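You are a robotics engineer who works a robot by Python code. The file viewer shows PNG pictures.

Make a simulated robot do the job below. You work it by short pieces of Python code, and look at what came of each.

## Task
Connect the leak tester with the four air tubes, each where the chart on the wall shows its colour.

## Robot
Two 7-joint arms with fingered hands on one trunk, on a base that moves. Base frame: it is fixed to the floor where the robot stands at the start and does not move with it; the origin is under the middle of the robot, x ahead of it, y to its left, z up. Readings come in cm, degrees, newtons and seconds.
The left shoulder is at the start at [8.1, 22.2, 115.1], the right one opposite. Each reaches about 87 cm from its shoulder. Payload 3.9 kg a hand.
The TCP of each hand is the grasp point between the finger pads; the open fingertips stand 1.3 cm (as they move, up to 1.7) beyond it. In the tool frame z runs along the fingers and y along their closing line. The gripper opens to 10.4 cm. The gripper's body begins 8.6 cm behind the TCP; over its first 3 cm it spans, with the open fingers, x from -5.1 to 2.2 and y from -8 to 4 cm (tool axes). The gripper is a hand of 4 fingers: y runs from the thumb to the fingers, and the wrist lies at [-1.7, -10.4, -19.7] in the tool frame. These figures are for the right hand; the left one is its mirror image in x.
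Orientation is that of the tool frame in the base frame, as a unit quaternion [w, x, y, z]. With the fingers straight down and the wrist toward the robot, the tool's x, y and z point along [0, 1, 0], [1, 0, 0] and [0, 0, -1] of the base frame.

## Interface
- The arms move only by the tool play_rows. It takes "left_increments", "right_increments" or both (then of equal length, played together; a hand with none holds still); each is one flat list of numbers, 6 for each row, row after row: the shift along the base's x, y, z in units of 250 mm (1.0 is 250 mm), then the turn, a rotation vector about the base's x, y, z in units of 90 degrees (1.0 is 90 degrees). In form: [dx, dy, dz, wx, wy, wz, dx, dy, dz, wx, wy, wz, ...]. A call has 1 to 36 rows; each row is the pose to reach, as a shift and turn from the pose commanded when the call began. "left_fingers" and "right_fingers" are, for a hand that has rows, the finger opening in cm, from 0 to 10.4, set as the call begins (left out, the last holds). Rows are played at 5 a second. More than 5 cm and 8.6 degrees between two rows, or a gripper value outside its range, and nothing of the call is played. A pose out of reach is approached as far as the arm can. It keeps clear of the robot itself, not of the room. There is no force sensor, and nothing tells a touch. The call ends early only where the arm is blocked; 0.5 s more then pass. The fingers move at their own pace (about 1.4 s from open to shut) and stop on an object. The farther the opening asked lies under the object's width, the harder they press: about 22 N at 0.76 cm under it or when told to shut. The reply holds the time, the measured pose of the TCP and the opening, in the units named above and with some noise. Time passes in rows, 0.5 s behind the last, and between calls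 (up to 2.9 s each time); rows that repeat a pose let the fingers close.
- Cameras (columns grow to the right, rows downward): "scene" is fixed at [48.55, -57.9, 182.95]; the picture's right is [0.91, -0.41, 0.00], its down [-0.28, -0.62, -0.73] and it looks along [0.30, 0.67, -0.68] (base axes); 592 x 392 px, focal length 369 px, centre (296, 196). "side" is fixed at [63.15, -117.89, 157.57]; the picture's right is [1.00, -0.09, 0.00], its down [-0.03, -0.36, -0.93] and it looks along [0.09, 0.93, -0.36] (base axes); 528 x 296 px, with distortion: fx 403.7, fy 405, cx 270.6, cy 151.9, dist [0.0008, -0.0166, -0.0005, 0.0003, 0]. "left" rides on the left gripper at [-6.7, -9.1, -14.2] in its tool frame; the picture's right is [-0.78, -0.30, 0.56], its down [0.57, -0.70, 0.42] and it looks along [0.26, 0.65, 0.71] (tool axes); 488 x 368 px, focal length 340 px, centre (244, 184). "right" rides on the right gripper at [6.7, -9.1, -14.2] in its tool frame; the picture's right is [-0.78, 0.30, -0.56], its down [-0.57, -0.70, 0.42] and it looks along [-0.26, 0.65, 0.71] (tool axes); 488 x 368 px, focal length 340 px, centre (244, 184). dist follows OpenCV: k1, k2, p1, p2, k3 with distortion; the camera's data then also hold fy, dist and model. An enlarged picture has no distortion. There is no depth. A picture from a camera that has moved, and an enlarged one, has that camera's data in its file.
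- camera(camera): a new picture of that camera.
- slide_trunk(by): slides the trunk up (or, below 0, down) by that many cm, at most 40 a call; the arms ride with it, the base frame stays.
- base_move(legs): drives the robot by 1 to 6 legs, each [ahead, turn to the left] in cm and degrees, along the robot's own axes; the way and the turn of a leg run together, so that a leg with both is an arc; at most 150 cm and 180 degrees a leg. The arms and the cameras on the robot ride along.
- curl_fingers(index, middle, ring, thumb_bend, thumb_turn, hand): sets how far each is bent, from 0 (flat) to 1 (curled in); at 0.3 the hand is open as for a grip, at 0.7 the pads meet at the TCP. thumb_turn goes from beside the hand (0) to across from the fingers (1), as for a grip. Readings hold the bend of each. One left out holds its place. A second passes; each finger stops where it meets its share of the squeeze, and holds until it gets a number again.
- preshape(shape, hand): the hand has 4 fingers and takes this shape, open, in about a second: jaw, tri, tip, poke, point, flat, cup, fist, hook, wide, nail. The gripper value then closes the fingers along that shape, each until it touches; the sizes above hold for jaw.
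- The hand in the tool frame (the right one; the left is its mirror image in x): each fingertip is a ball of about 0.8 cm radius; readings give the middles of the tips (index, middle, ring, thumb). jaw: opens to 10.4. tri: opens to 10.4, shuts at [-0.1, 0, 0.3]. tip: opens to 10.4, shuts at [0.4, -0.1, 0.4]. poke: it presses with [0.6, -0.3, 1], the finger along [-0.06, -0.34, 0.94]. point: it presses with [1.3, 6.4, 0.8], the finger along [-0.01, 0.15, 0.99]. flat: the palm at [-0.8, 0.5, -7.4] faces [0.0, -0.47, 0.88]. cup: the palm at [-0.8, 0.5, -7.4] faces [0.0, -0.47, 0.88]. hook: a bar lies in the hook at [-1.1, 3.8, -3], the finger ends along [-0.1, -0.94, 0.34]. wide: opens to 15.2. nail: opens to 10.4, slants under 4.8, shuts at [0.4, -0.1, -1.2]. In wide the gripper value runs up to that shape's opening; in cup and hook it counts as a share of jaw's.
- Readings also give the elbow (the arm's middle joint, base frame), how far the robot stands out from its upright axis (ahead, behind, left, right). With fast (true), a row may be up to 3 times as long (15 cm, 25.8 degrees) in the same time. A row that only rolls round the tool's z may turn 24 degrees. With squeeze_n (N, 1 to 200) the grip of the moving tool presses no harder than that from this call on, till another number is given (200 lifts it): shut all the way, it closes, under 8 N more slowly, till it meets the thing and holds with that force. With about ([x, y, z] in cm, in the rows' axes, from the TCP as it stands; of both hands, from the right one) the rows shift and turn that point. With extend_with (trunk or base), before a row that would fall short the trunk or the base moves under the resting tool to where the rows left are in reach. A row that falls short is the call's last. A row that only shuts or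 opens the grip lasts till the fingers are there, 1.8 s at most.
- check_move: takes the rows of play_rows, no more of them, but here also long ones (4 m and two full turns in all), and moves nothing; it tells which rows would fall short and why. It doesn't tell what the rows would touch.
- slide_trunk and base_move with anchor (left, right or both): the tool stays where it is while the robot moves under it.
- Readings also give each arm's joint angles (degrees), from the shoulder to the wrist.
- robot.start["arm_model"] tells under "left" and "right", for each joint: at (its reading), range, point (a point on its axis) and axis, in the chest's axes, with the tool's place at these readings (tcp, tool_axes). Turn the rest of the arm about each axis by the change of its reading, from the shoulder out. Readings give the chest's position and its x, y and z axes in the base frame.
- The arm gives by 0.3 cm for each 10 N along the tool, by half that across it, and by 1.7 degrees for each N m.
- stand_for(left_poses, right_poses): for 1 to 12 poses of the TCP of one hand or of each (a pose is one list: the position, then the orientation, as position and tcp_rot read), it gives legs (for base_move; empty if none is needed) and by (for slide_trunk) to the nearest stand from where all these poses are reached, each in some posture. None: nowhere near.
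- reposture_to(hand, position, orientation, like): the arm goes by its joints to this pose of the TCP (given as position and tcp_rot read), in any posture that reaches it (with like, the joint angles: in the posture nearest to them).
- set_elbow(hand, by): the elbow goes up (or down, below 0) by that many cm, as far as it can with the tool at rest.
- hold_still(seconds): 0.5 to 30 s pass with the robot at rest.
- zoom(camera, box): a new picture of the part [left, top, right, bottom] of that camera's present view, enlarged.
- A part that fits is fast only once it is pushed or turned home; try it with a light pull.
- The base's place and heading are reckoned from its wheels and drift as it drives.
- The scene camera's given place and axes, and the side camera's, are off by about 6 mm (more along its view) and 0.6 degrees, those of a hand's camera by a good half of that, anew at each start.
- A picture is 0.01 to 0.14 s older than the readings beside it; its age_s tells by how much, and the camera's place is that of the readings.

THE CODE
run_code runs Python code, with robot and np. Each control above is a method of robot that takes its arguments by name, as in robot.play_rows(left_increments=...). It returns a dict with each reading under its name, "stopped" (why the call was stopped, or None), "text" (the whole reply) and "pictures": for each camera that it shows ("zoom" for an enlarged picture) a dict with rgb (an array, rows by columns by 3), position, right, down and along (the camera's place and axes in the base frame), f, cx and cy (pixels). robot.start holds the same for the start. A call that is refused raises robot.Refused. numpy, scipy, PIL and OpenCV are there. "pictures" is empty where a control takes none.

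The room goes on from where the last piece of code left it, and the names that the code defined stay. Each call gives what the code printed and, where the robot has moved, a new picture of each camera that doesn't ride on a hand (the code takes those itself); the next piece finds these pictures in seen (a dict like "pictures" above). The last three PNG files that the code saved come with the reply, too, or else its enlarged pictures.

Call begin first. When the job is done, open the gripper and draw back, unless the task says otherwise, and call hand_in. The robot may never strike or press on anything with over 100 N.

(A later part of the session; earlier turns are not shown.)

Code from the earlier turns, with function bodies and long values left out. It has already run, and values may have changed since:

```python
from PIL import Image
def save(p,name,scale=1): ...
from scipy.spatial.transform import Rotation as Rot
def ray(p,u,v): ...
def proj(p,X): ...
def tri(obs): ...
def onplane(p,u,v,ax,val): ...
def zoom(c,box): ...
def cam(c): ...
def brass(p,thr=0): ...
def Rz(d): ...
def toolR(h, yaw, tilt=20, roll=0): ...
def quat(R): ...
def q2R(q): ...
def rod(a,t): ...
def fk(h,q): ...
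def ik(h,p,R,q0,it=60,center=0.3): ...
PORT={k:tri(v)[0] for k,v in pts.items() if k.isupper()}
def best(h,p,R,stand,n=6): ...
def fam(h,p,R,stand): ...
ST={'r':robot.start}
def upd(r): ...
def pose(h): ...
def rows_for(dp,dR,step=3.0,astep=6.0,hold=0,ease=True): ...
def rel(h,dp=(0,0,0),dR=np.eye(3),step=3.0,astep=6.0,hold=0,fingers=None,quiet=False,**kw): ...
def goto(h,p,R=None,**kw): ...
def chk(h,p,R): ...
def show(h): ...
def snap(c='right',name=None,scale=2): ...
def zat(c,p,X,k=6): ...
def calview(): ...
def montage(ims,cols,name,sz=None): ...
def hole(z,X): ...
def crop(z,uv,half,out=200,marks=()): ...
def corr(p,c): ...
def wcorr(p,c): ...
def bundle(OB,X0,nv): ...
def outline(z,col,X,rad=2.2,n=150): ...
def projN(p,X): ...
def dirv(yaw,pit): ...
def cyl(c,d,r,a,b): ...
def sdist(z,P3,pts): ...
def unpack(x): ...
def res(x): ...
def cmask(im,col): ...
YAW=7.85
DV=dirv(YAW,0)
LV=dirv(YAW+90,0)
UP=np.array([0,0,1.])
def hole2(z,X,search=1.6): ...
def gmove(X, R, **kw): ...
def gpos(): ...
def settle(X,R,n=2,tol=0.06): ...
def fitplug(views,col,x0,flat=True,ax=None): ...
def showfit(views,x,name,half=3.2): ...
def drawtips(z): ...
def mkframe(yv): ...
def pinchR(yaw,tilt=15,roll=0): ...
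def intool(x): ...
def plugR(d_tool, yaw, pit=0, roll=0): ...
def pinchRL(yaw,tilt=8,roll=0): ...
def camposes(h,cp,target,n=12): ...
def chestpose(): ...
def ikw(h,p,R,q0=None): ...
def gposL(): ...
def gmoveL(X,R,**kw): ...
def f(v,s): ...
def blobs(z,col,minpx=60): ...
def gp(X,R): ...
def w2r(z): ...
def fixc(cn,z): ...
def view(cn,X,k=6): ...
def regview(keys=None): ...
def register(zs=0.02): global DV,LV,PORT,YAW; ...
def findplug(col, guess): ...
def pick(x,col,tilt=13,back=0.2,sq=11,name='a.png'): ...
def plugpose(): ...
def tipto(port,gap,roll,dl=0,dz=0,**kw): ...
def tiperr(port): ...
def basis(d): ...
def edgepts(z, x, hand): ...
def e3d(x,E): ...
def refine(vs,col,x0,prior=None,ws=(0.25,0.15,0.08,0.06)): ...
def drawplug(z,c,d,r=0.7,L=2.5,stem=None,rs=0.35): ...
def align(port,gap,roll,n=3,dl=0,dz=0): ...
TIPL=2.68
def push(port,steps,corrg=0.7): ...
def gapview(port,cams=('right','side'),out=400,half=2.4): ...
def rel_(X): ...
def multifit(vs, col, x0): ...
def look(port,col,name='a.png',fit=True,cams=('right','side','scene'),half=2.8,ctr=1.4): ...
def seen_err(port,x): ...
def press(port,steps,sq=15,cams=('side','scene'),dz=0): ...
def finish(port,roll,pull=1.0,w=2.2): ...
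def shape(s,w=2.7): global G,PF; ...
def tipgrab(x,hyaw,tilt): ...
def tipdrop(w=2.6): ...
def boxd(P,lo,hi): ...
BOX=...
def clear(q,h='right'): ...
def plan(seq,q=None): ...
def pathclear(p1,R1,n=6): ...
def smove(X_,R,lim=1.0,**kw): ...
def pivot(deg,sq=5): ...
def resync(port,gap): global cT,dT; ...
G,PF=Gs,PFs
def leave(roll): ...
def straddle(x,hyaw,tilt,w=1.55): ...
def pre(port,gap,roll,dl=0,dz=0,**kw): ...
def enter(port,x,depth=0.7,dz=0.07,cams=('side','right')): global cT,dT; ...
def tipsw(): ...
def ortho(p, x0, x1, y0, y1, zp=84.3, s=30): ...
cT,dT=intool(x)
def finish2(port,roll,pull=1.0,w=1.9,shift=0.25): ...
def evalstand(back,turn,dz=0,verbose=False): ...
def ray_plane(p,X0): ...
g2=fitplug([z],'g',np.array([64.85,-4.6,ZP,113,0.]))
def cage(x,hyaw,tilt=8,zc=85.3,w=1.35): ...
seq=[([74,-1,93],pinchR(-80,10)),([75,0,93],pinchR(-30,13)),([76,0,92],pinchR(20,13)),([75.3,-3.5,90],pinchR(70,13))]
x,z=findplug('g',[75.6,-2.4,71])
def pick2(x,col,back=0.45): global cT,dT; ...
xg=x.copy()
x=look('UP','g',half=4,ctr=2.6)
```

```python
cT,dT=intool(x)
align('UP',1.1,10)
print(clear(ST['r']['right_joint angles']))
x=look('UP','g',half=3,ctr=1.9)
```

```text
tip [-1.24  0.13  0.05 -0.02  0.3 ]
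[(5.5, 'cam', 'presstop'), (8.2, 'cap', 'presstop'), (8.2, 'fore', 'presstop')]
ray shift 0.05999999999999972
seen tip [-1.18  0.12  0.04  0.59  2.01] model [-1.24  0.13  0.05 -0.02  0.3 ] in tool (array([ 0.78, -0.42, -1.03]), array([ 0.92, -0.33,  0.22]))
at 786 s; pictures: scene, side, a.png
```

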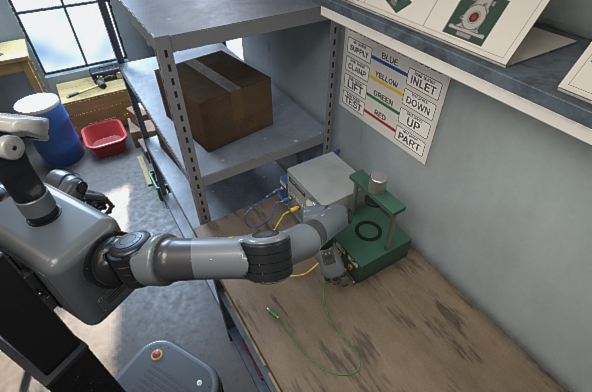

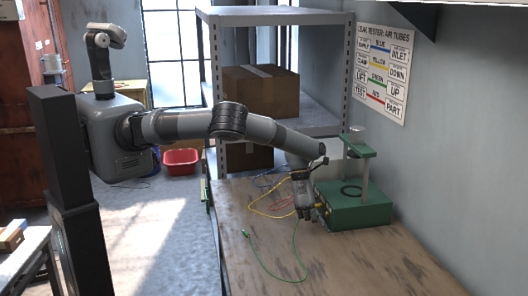

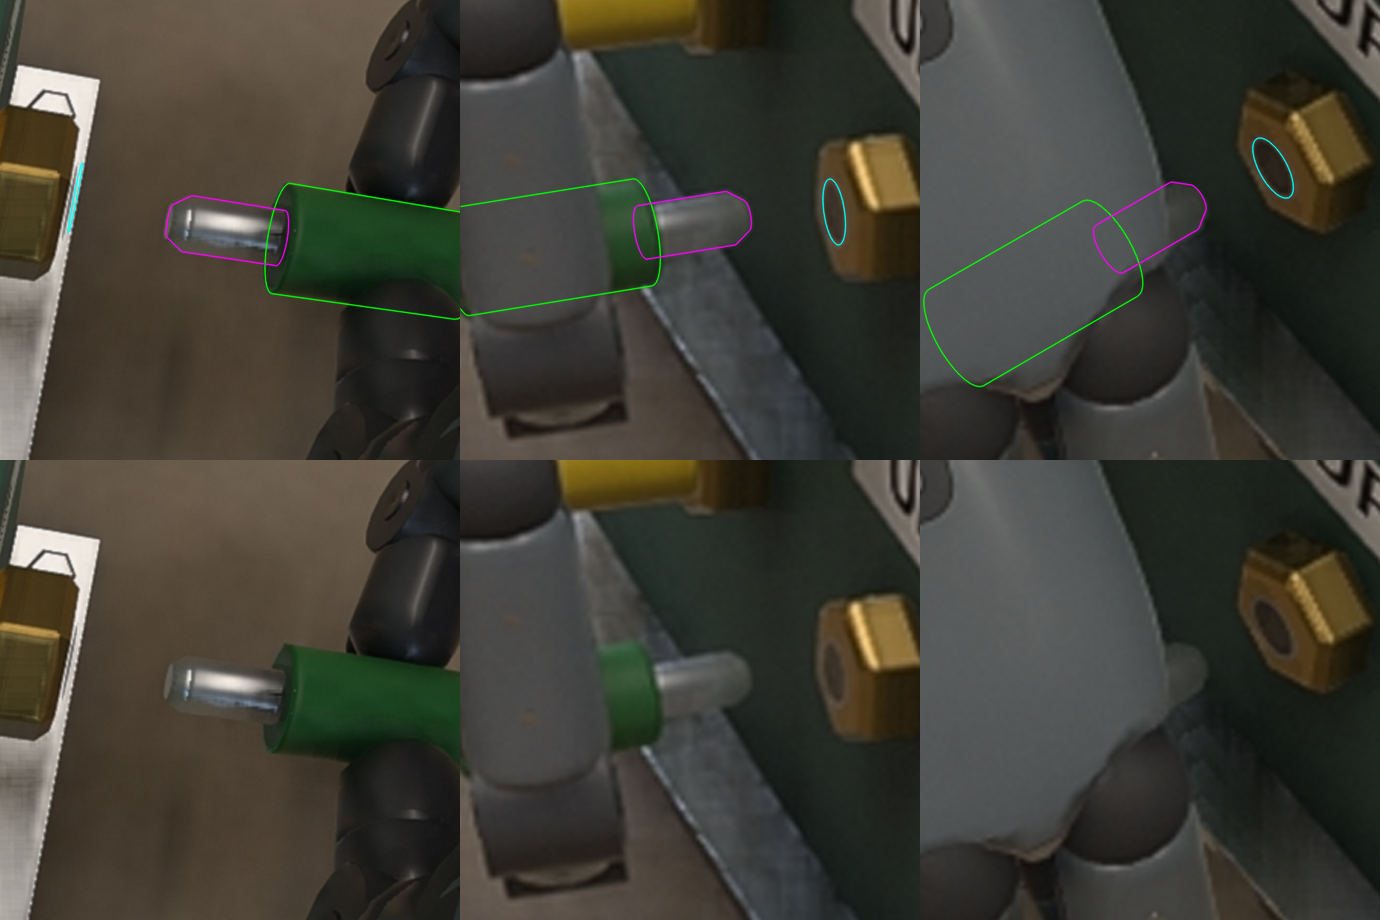

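```python
enter('UP',x,depth=0.85,dz=0.04,cams=('side','right'))
print(clear(ST['r']['right_joint angles']))
```

```text
[-0.49 -0.15 -0.03  0.6   1.9 ]
[ 0.65 -0.12  0.03  0.59  1.87] [0.76, 0.92, -1.2] [-0.06, -1.49, -1.3]
[(3.7, 'cam', 'presstop'), (6.7, 'cap', 'presstop'), (6.7, 'fore', 'presstop')]
at 788 s; pictures: scene, side, a.png
```

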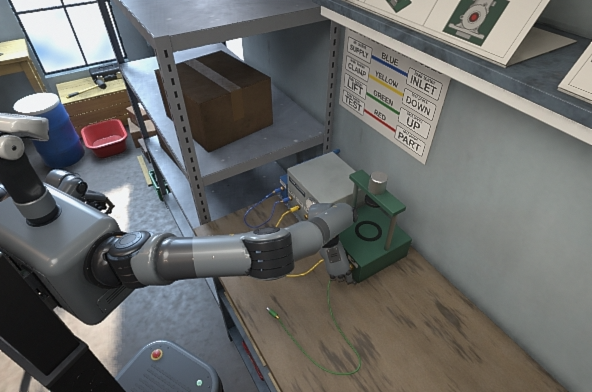

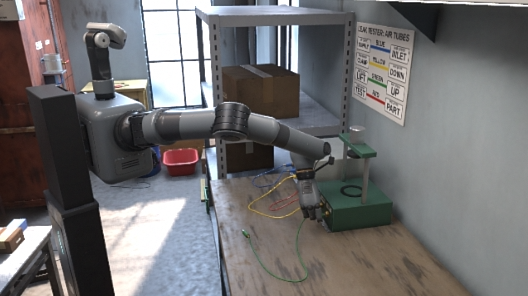

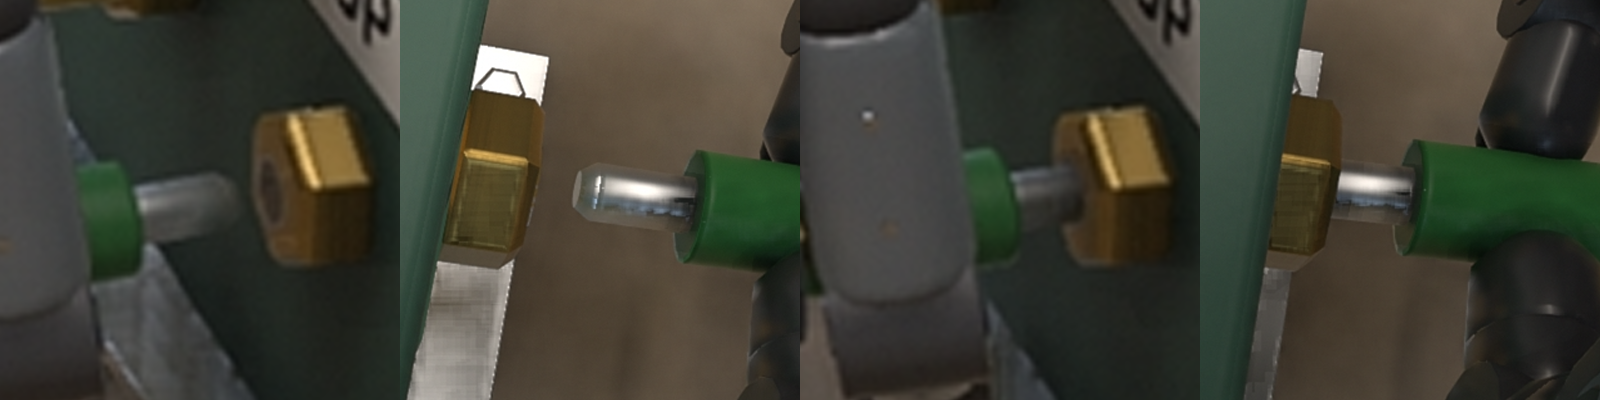

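```python
rel('right',0.08*LV,quiet=True)
press('UP',[0.7,0.4,0.3],cams=('side','right'),dz=0.03)
print(clear(ST['r']['right_joint angles']))
```

```text
push 0.7 [ 1.16 -0.2   0.03  0.36  1.82] 0.7 [0.76, 0.92, -1.2] [-0.03, -1.27, -1.32]
push 0.4 [ 1.21 -0.05  0.08  0.36  1.82] 0.65 [0.76, 0.92, -1.2] [-0.03, -1.27, -1.32]
push 0.3 [1.55 0.02 0.15 0.47 1.83] 0.65 [0.76, 0.92, -1.2] [-0.03, -1.27, -1.32]
[(2.7, 'cam', 'presstop'), (5.7, 'cap', 'presstop'), (5.7, 'fore', 'presstop')]
at 792 s; pictures: scene, side, a.png
```

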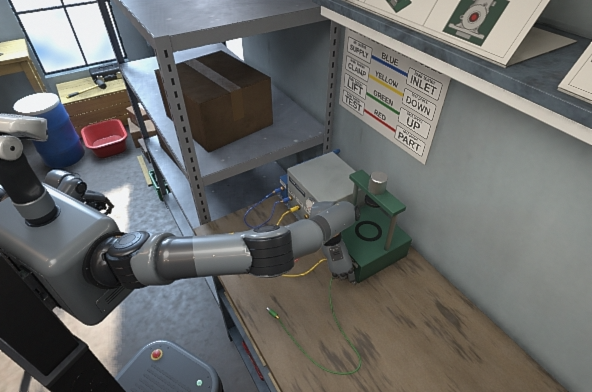

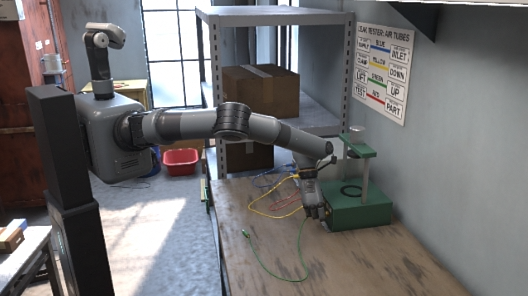

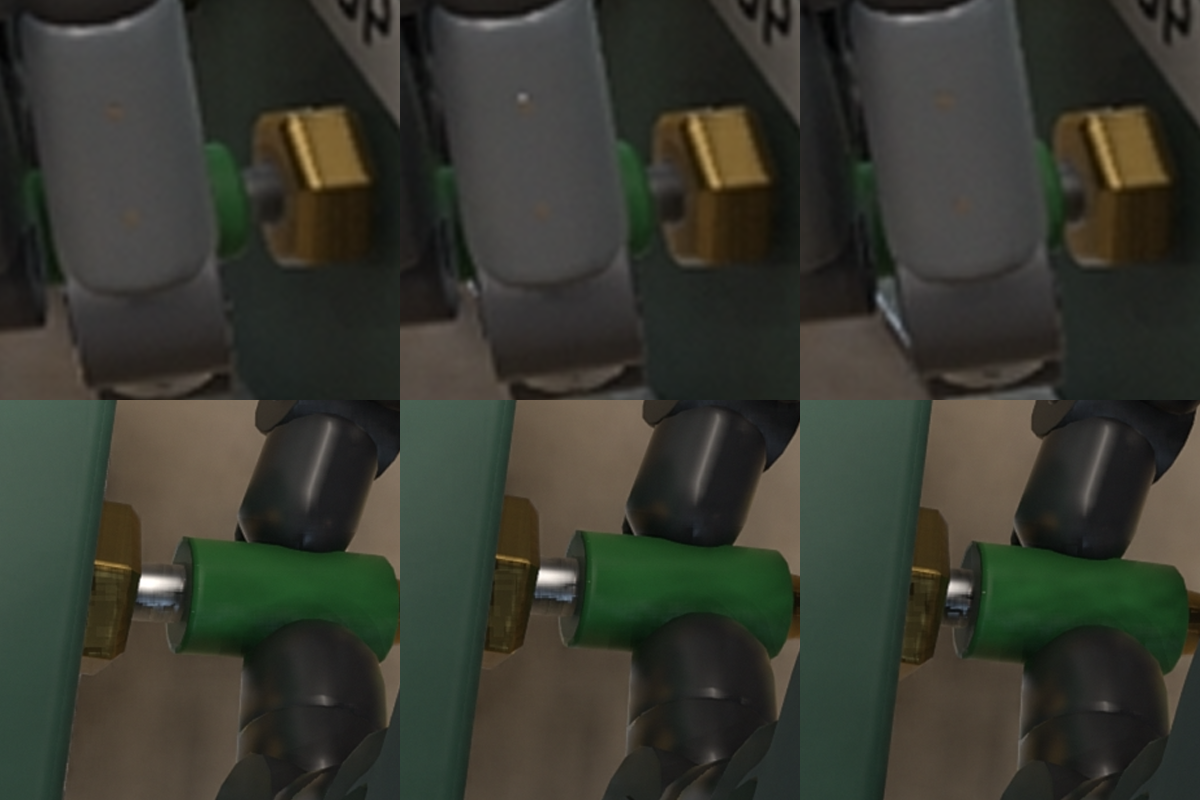

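```python
press('UP',[0.25,0.2],sq=17,cams=('side','right'),dz=0)
print(clear(ST['r']['right_joint angles']))
```

```text
push 0.25 [1.93 0.02 0.1  0.36 1.96] 0.67 [0.76, 0.92, -1.2] [-0.03, -1.27, -1.32]
push 0.2 [ 1.91 -0.04  0.18  0.35  2.07] 0.66 [0.76, 0.92, -1.2] [-0.27, -1.2, -1.45]
[(2.2, 'cam', 'presstop'), (5.3, 'cap', 'presstop'), (5.3, 'fore', 'presstop')]
at 794 s; pictures: scene, side, a.png
```

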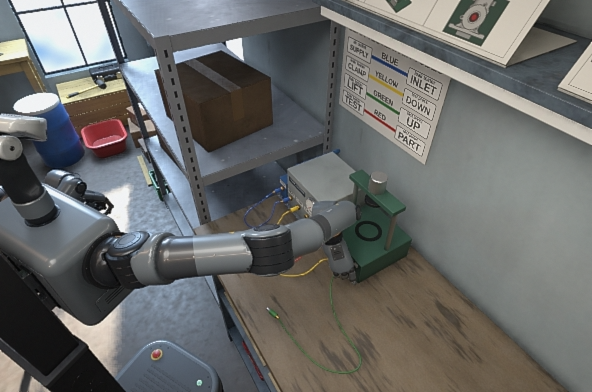

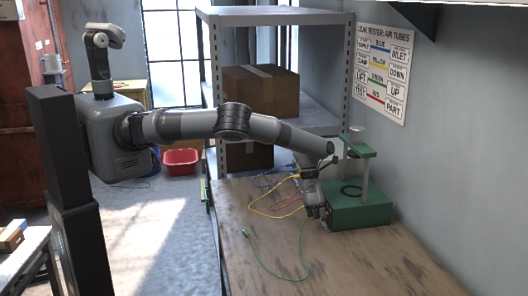

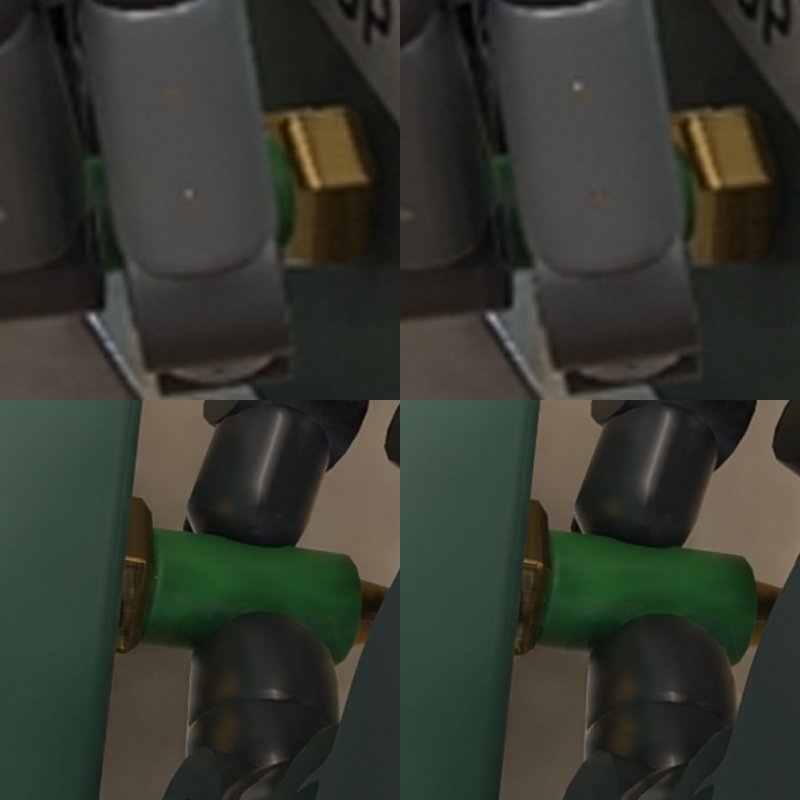

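```python
def finish2(port,roll,pull=1.0,w=1.9,shift=0.25,push=0.2,cams=('side','right')):
    if push: rel('right',push*DV,step=0.2,quiet=True);print('pushed',tiperr(port))
    rel('right',-pull*DV,step=0.25,fingers=0,squeeze_n=15,quiet=True);print('pulled',tiperr(port));ims=gapview(port,cams)
    rel('right',0.15*DV,quiet=True)
    rel('right',shift*LV,fingers=w,hold=5,quiet=True);print(ST['r']['right_gripper_width'],ST['r']['right_fingertips'][0],ST['r']['right_fingertips'][3])
    u=Rot.from_rotvec(DV*np.radians(roll)).as_matrix()@UP
    rel('right',0.5*u-1.6*DV,step=0.4,quiet=True);rel('right',2.0*u-1.2*DV,step=0.6,quiet=True);rel('right',3*u-4*DV,step=1.5,quiet=True)
    ims+=gapview(port,cams);montage(ims,4,'a.png')
finish2('UP',10,pull=1.1,w=2.1,shift=0,push=0)
print(gpos(),clear(ST['r']['right_joint angles']))
z=view('side',[74,-12,84.5],3);Image.fromarray(ortho(z,52,95,-35,15,s=18)).save('c.png')
```

```text
pulled [1.8  0.02 0.14 0.59 2.15]
2.08 [0.9, 1.67, -1.1] [0.01, -1.84, -1.34]
[83.45 -4.11 94.56] [(9.5, 'cam', 'presstop'), (12.1, 'cap', 'presstop'), (12.2, 'fore', 'presstop')]
at 802 s; pictures: scene, side, a.png, c.png
```

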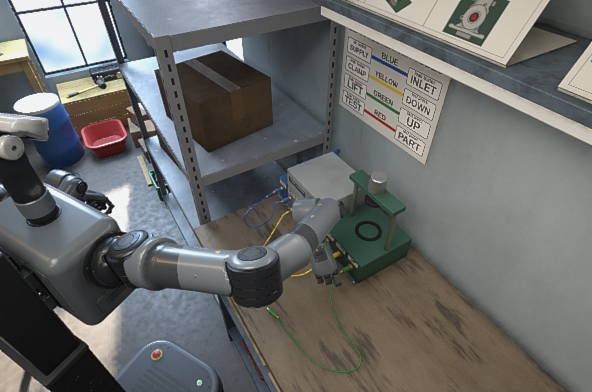

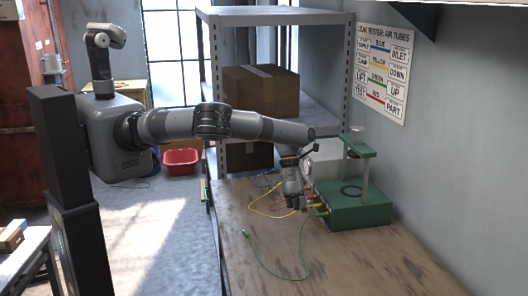

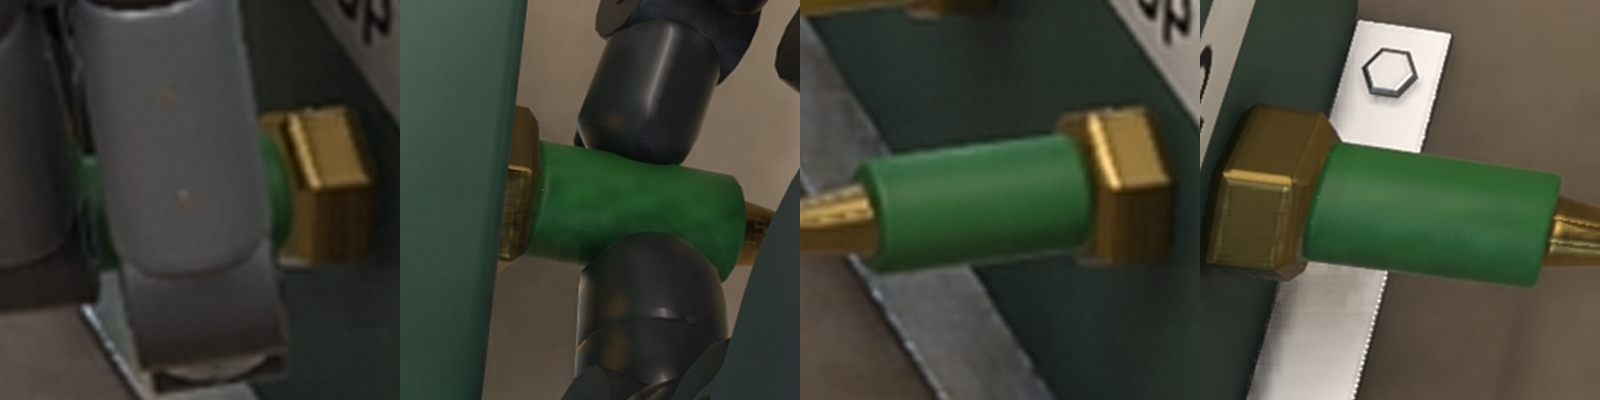

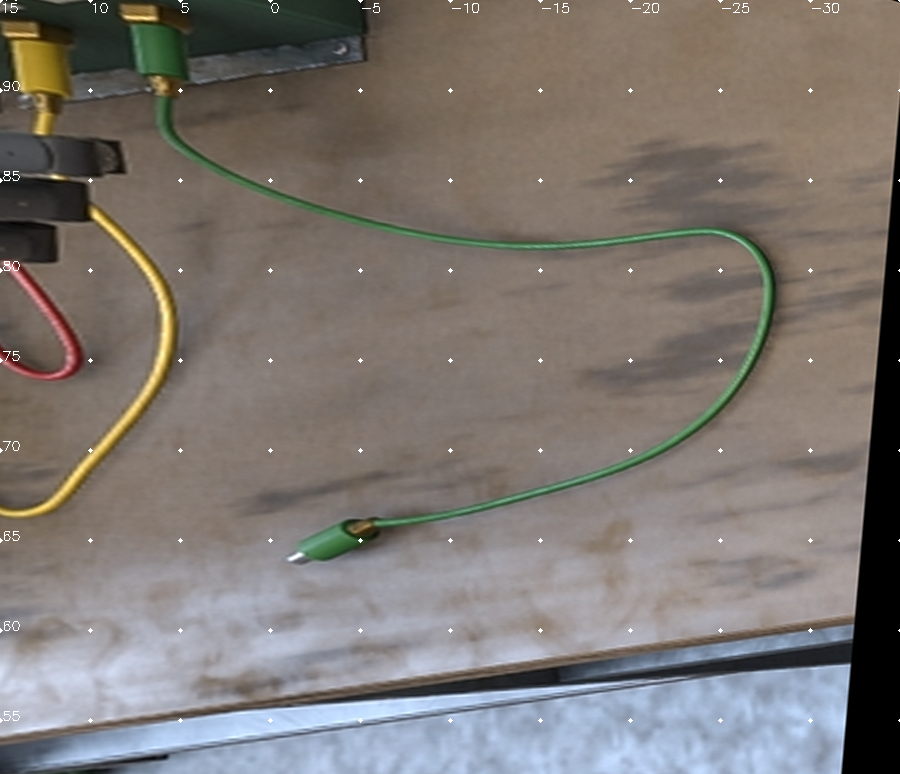

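```python
smove([74,-3,94],pinchR(-25,12),step=2)
smove([64.5,-2.8,91],pinchR(-66,8),step=2,hold=1)
shape('tip',2.2)
x,z=findplug('g',[64.98,-4.5,114.7]);print(x);showfit([z],x,'b.png')
assert np.linalg.norm(x[:2]-g2[:2])<0.6
g2=x.copy()
vs=[cage(g2,-66,w=1.2)]
for X_,yw in (([67.5,-3.7,85.3],-78),([70.2,-3.3,85.3],-94)):
    smove(X_,pinchR(yw,8),step=0.4,astep=3);vs.append(view('right',gpos(),3));print(gpos(),ST['r']['right_gripper_width'])
montage([v['rgb'] for v in vs],3,'a.png')
```

```text
at [74.05 -3.2  94.  ] path (10.2, 'cam', 'presstop') 12 now (13.6, 'cap', 'presstop') [91.1, 97.5, -113.5, 101.7, -85.0, 99.2, 7.7]
at [64.55 -2.93 91.  ] path (13.8, 'cap', 'presstop') 15 now (16.6, 'fore', 'press') [82.9, 105.3, -114.8, 107.9, -63.8, 87.9, 38.0]
tip 2.0 [0.76, 1.77, 0.44] [0.04, -1.85, 0.25]
[ 65.01  -4.39  84.82 114.89   0.01]
at [64.89 -4.23 87.08] path (14.3, 'housing', 'table') 26 now (14.3, 'housing', 'table') [80.0, 104.2, -116.0, 105.9, -64.2, 84.7, 35.6]
down [ 0.18  0.06 -0.12]
0.87 [[64.01, -4.91, 85.06], [66.41, -3.78, 85.23]]
at [67.51 -3.72 85.31] path (11.9, 'fore', 'press') 30 now (12.2, 'fore', 'press') [81.9, 100.1, -122.0, 97.4, -55.5, 80.3, 37.6]
[67.51 -3.72 85.31] 0.92
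at [70.29 -3.24 85.34] path (10.3, 'fore', 'press') 32 now (10.7, 'fore', 'press') [79.0, 98.9, -121.2, 90.1, -45.2, 78.3, 42.5]
[70.29 -3.24 85.34] 0.99
at 818 s; pictures: scene, side, b.png, a.png
```

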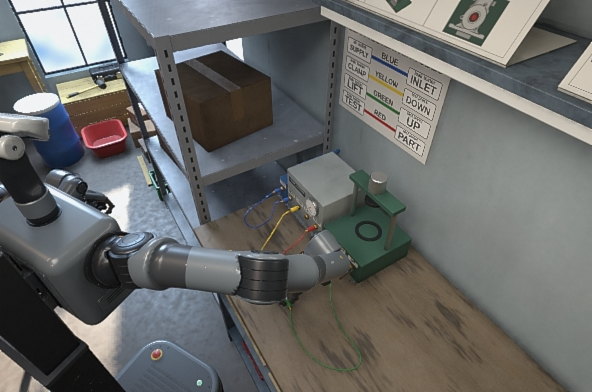

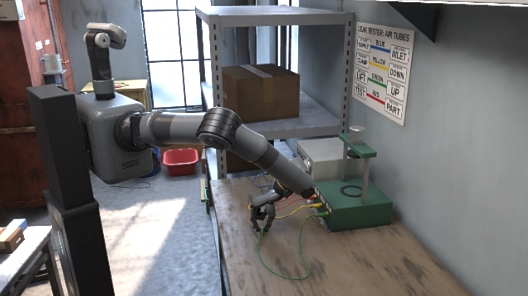

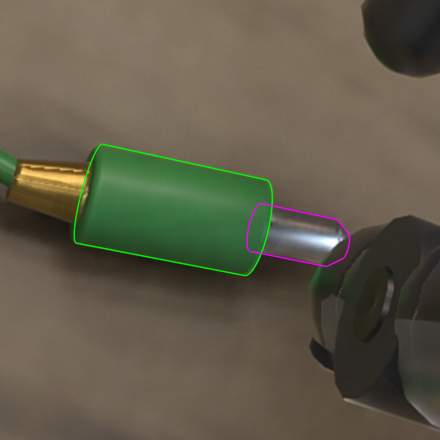

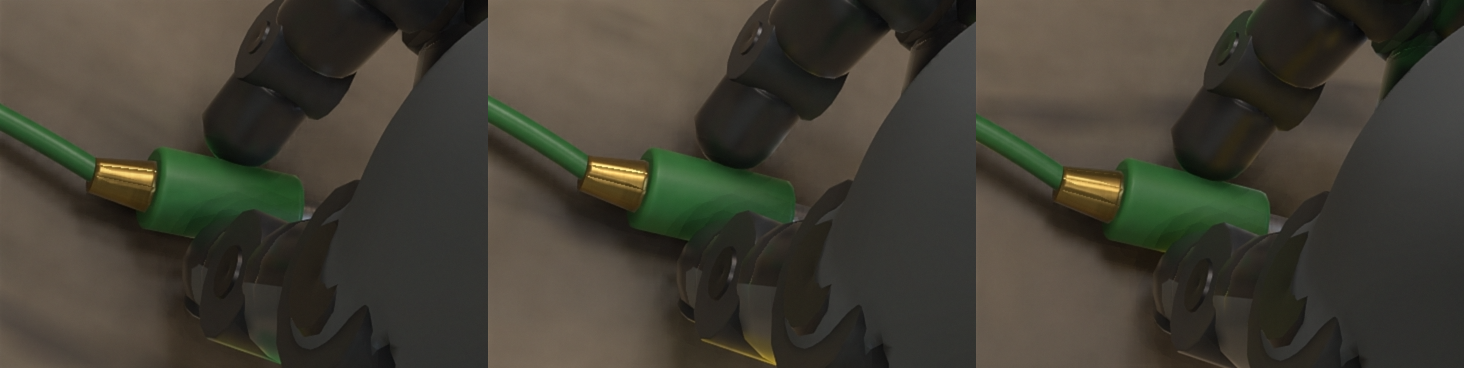

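```python
vs=[]
for X_,yw in (([72.5,-3.1,85.3],-108),([74.6,-3.2,85.3],-120)):
    smove(X_,pinchR(yw,8),step=0.4,astep=3);vs.append(view('right',gpos(),3));print(ST['r']['right_gripper_width'])
rel('right',fingers=2.4,hold=4,quiet=True);rel('right',[0,0,4.5],step=1,quiet=True)
x,z=findplug('g',[74.5,-3.2,62]);print(x)
z=view('side',[74,-6,84.5],5);Image.fromarray(ortho(z,56,90,-20,10,s=25)).save('c.png')
smove([74,-1,93],pinchR(-80,10),step=2)
shape('nail',2.6)
for X_,R_ in [([75,0,93],pinchR(-30,13)),([76,0,92],pinchR(20,13)),([x[0]-1.2*np.cos(np.radians(x[3])),x[1]-1.2*np.sin(np.radians(x[3])),90],pinchR(x[3],13))]: smove(X_,R_,step=2)
rel('right',hold=2,quiet=True)
x,z=findplug('g',[x[0],x[1],x[3]]);print(x);showfit([z],x,'b.png')
```

```text
at [72.33 -3.28 85.38] path (9.8, 'housing', 'press') 34 now (10.0, 'housing', 'press') [76.6, 98.8, -120.7, 85.7, -37.3, 75.6, 47.9]
0.99
at [74.71 -3.28 85.13] path (8.6, 'housing', 'press') 37 now (8.4, 'housing', 'press') [74.2, 97.8, -120.4, 81.1, -29.9, 73.5, 52.4]
1.0
[74.34 -3.27 84.82 63.78  0.01]
at [74.04 -0.7  93.15] path (8.4, 'fore', 'presstop') 16 now (8.6, 'fore', 'presstop') [87.1, 95.3, -115.2, 85.5, -52.5, 94.6, 40.5]
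nail 2.62 [0.89, 1.9, -1.15] [0.07, -2.19, -1.27]
at [74.98 -0.11 92.94] path (8.4, 'cap', 'presstop') 13 now (11.0, 'fore', 'tester') [91.0, 90.1, -114.7, 95.7, -79.7, 97.5, 13.6]
at [76.03 -0.04 91.97] path (11.4, 'fore', 'gauge') 16 now (12.3, 'cam', 'gauge') [92.8, 99.1, -113.9, 115.3, -109.2, 89.3, -17.6]
at [73.67 -4.32 90.01] path (13.6, 'cam', 'gauge') 11 now (15.5, 'housing', 'table') [87.6, 127.5, -116.1, 132.9, -134.3, 62.8, -57.9]
[73.93 -3.23 84.82 64.33  0.  ]
at 837 s; pictures: scene, side, c.png, b.png
```

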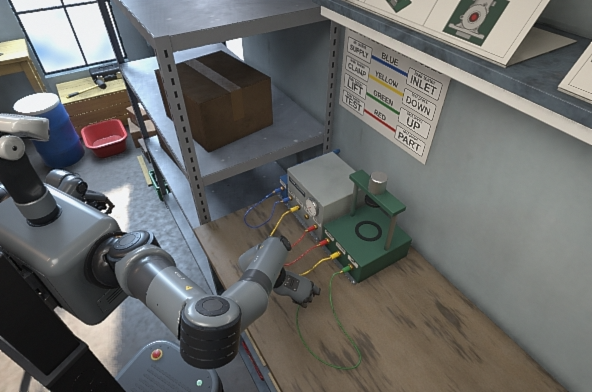

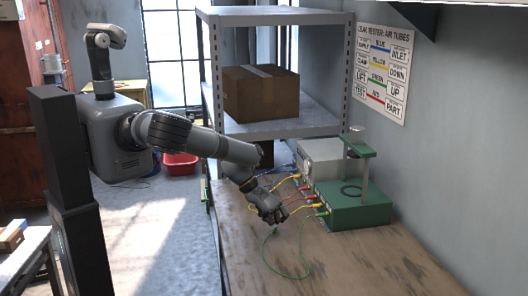

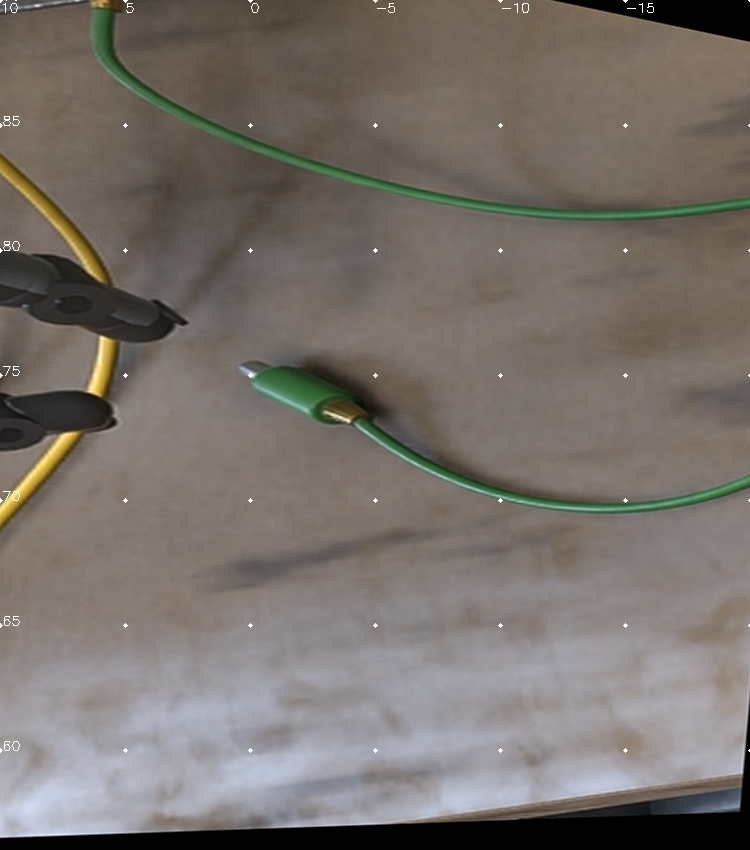

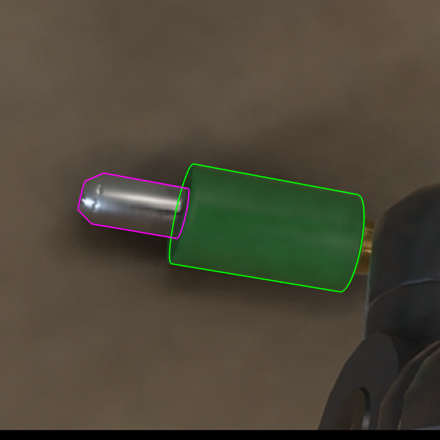

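```python
xg=x.copy();pick2(xg,'g',back=0.55);print(BOX['gauge'],BOX['tester'])
```

```text
pick [-0.05  0.07  1.35]
down [ 0.04 -0.03  0.01]
held [ 73.87  -3.33  85.94  56.52 -22.74] (array([ 0.59, -0.33, -0.78]), array([ 0.8 , -0.11,  0.58])) 0.74 [0.83, 0.91, -1.15] [-0.02, -1.59, -1.37]
[73.83 -3.04 86.23 67.83 -0.78] [ 0.84 -0.56 -1.01] [ 0.92 -0.33  0.23]
([-0.5, -18.3, 4.6], [1, -11.5, 11.4]) ([1.0, -19.5, -5], [22, 3.3, 11.9])
at 844 s; pictures: scene, side, a.png, b.png, c.png
```

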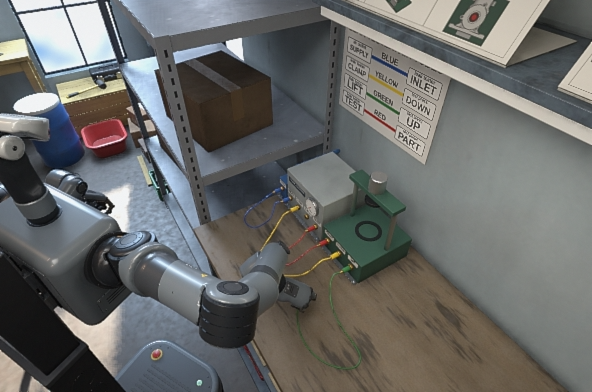

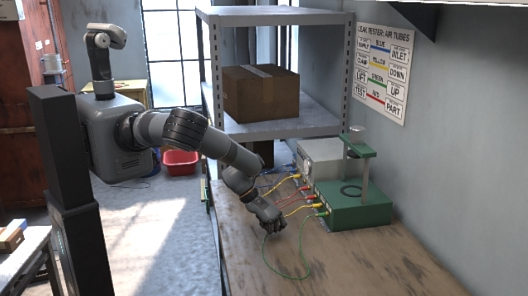

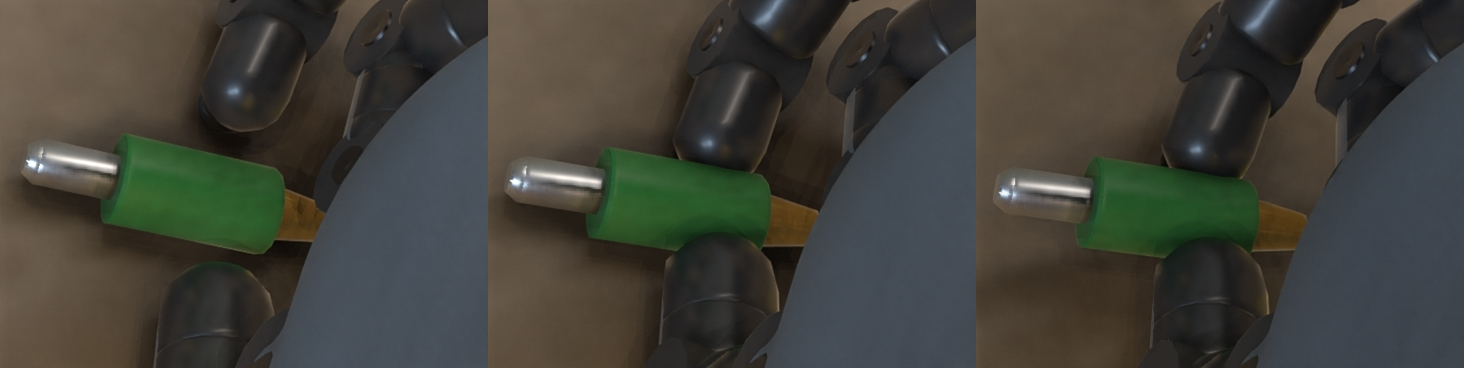

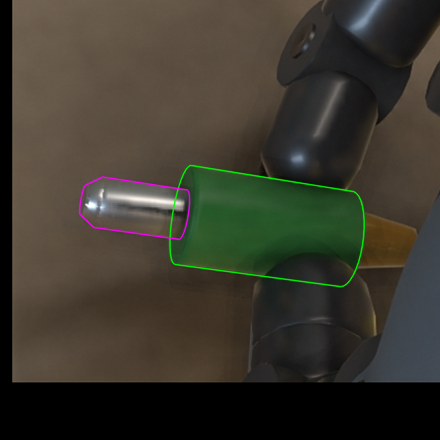

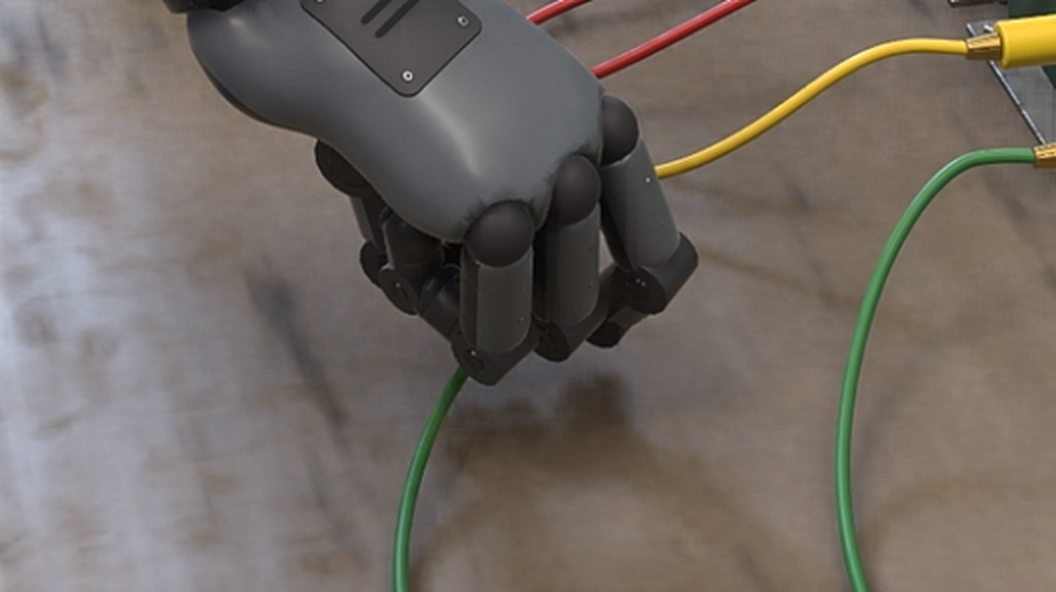

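```python
Rr=plugR(dT,YAW,0,8)
seq=[([73.5,-1,90],pinchR(64,13)),([71.5,9,93],pinchR(60,13)),([70.5,19,93],pinchR(45,13,8)),([74,21.5,93],plugR(dT,YAW+15,0,8)),([78.5,21.7,92],Rr)]
q=plan(seq)
for gap in (2.6,-2):
    Xt=PORT['LIFT']-gap*DV;plan([(Xt-Rr@(cT+TIPL*dT)+Rr@G,Rr)],q)
for X_,R_ in seq[:2]: smove(X_,R_,step=1.0,astep=4)
z=view('right',gpos(),3);save(z,'b.png')
```

```text
[73.5 -1.  90. ] err 0.0 margin 11 [  37.  119.  -63.  133. -127.   63.  -46.] [(15.4, 'housing', 'table'), (19.6, 'cam', 'table'), (20.1, 'cap', 'table')]
[71.5  9.  93. ] err 0.0 margin 11 [  54.   99.  -66.  132. -123.   88.  -40.] [(18.4, 'housing', 'table'), (20.6, 'cam', 'gauge'), (21.0, 'cam', 'post')]
[70.5 19.  93. ] err 0.0 margin 25 [  90.   77.  -98.  115. -104.   89.  -21.] [(11.7, 'housing', 'post'), (12.8, 'cap', 'post'), (13.9, 'fore', 'post')]
[74.  21.5 93. ] err 0.0 margin 23 [  94.   65. -104.   96.  -91.   92.   -6.] [(9.0, 'housing', 'post'), (10.1, 'cap', 'post'), (12.1, 'cam', 'tester')]
[78.5 21.7 92. ] err 0.0 margin 21 [  91.   60. -104.   80.  -85.   93.   -3.] [(7.1, 'cam', 'tester'), (8.6, 'cam', 'gauge'), (10.1, 'fore', 'tester')]
[82.2 22.1 89.2] err 0.0 margin 23 [  86.   56. -102.   69.  -88.   91.   -9.] [(3.0, 'cam', 'tester'), (5.8, 'cam', 'gauge'), (5.9, 'housing', 'tester')]
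[86.8 22.8 89.2] err 0.0 margin 23 [  84.   50. -101.   55.  -88.   92.  -18.] [(1.6, 'housing', 'tester'), (2.9, 'cam', 'tester'), (3.7, 'housing', 'gauge')]
at [73.17 -1.07 90.03] path (12.4, 'housing', 'table') 10 now (15.5, 'housing', 'table') [86.7, 120.6, -113.4, 134.0, -133.5, 67.3, -51.3]
at [71.63  8.95 92.96] path (15.9, 'housing', 'table') 9 now (18.5, 'housing', 'table') [93.4, 99.3, -109.2, 131.6, -122.7, 82.2, -36.1]
at 848 s; pictures: scene, side, b.png
```

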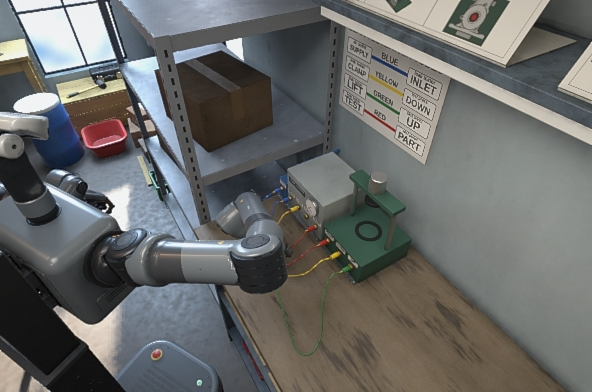

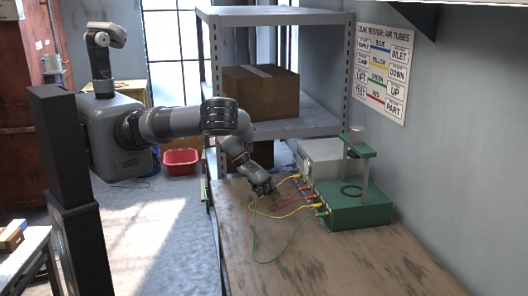

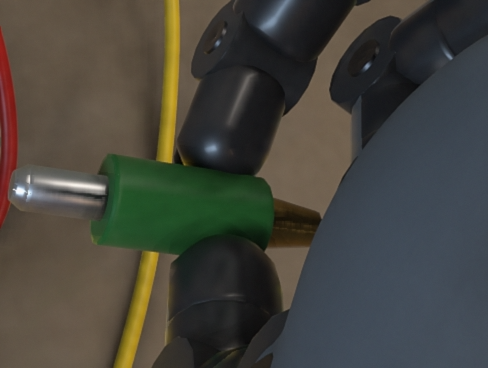

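```python
for X_,R_ in seq[2:]: smove(X_,R_,step=1.0,astep=4)
z=view('right',gpos(),3);save(z,'b.png')
z=view('side',gpos()+[0,-8,-4],3.5);save(z,'a.png',2)
```

```text
at [70.55 19.18 93.15] path (11.7, 'housing', 'post') 14 now (11.4, 'housing', 'post') [94.0, 76.0, -103.8, 114.9, -103.4, 87.0, -19.5]
at [74.02 21.41 92.91] path (8.9, 'housing', 'post') 23 now (9.1, 'housing', 'post') [90.8, 66.4, -100.9, 96.3, -92.7, 92.7, -6.4]
at [78.41 21.66 92.16] path (7.1, 'cam', 'tester') 22 now (7.4, 'cam', 'tester') [87.8, 61.2, -100.1, 80.7, -88.0, 94.5, -2.3]
at 854 s; pictures: scene, side, b.png, a.png
```

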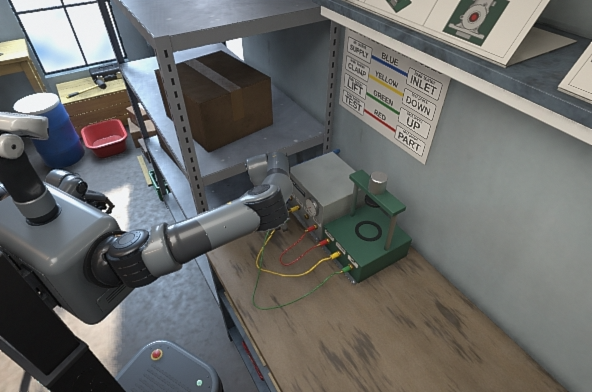

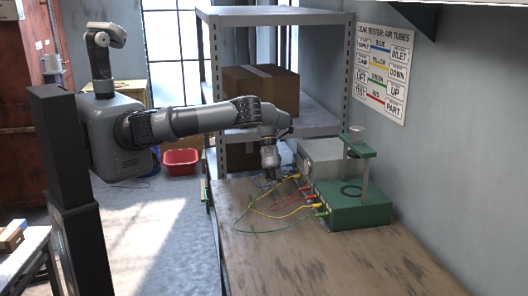

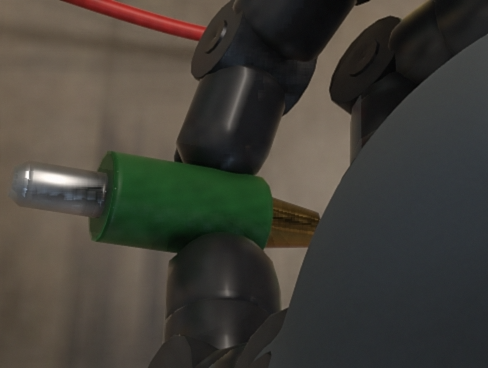

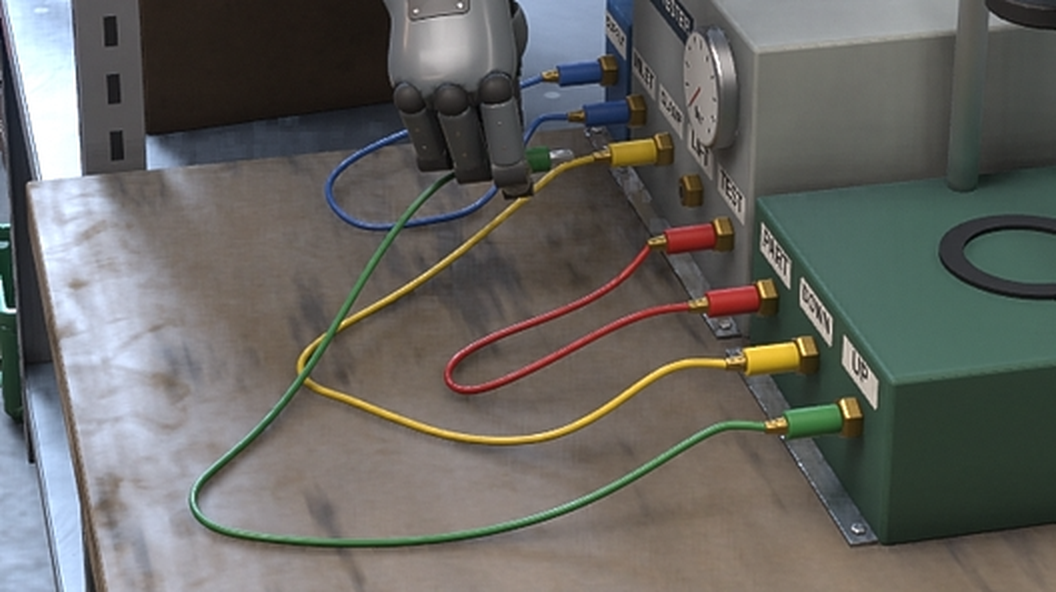

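```python
pre('LIFT',2.6,8,step=0.8,astep=3,hold=1)
x=look('LIFT','g',half=4,ctr=2.6)
```

```text
at [82.27 22.09 88.94] path (3.0, 'cam', 'tester') 21 now (2.8, 'cam', 'tester') [84.4, 55.6, -100.6, 68.3, -89.1, 92.1, -9.5]
ray shift 0.05999999999999972
seen tip [-2.33 -0.06 -0.22 -0.52 -0.51] model [-2.55 -0.05 -0.23  0.03 -0.09] in tool (array([ 1.04, -0.65, -0.99]), array([ 0.92, -0.32,  0.24]))
at 856 s; pictures: scene, side, a.png
```

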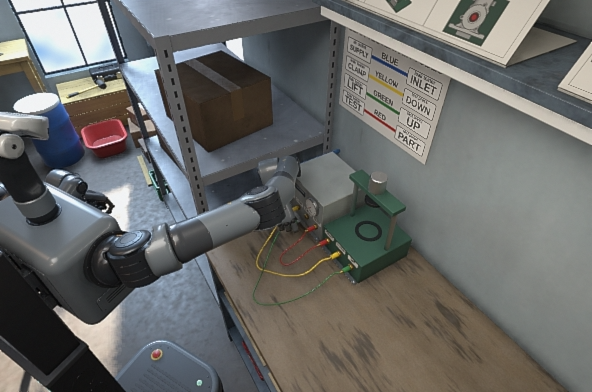

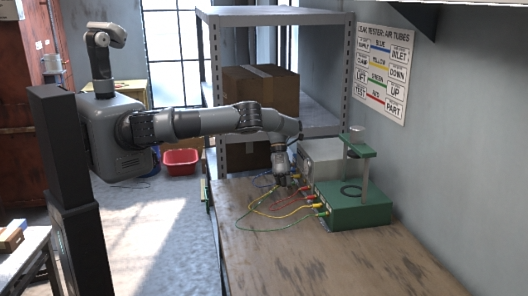

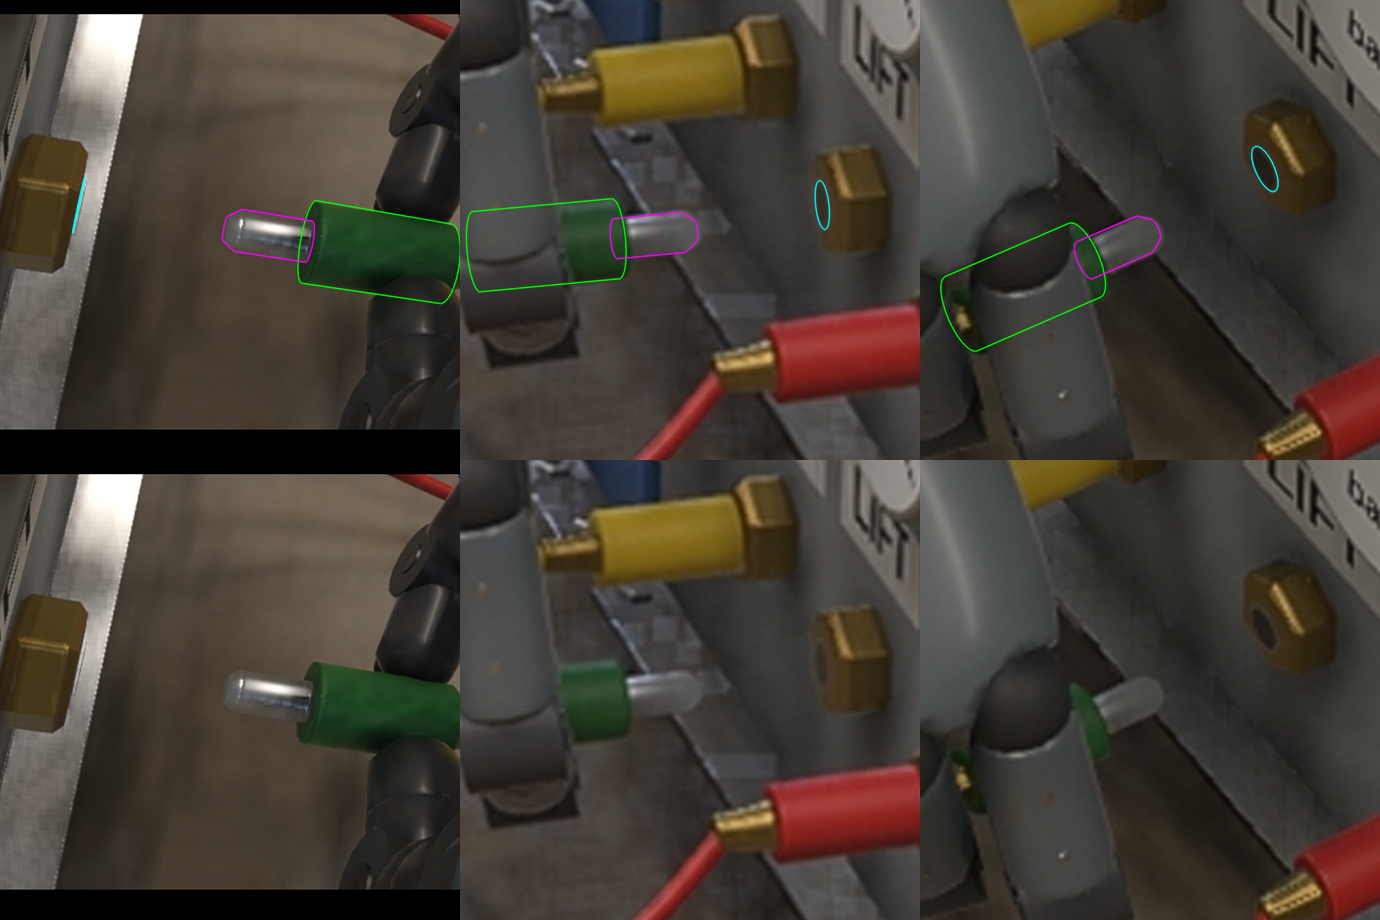

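```python
cT,dT=intool(x)
align('LIFT',1.1,8)
print(clear(ST['r']['right_joint angles']))
x=look('LIFT','g',half=3,ctr=1.9)
z=view('side',PORT['LIFT']+[-2,0,6],6);save(z,'b.png',2)
```

```text
tip [-1.14 -0.04  0.05  0.2  -0.26]
[(3.0, 'cam', 'tester'), (4.8, 'housing', 'tester'), (5.8, 'housing', 'gauge')]
ray shift -0.02000000000000024
seen tip [-1.29 -0.24  0.12  0.39  1.2 ] model [-1.14 -0.04  0.05  0.2  -0.26] in tool (array([ 0.98, -0.41, -1.05]), array([ 0.92, -0.32,  0.22]))
at 858 s; pictures: scene, side, a.png, b.png
```

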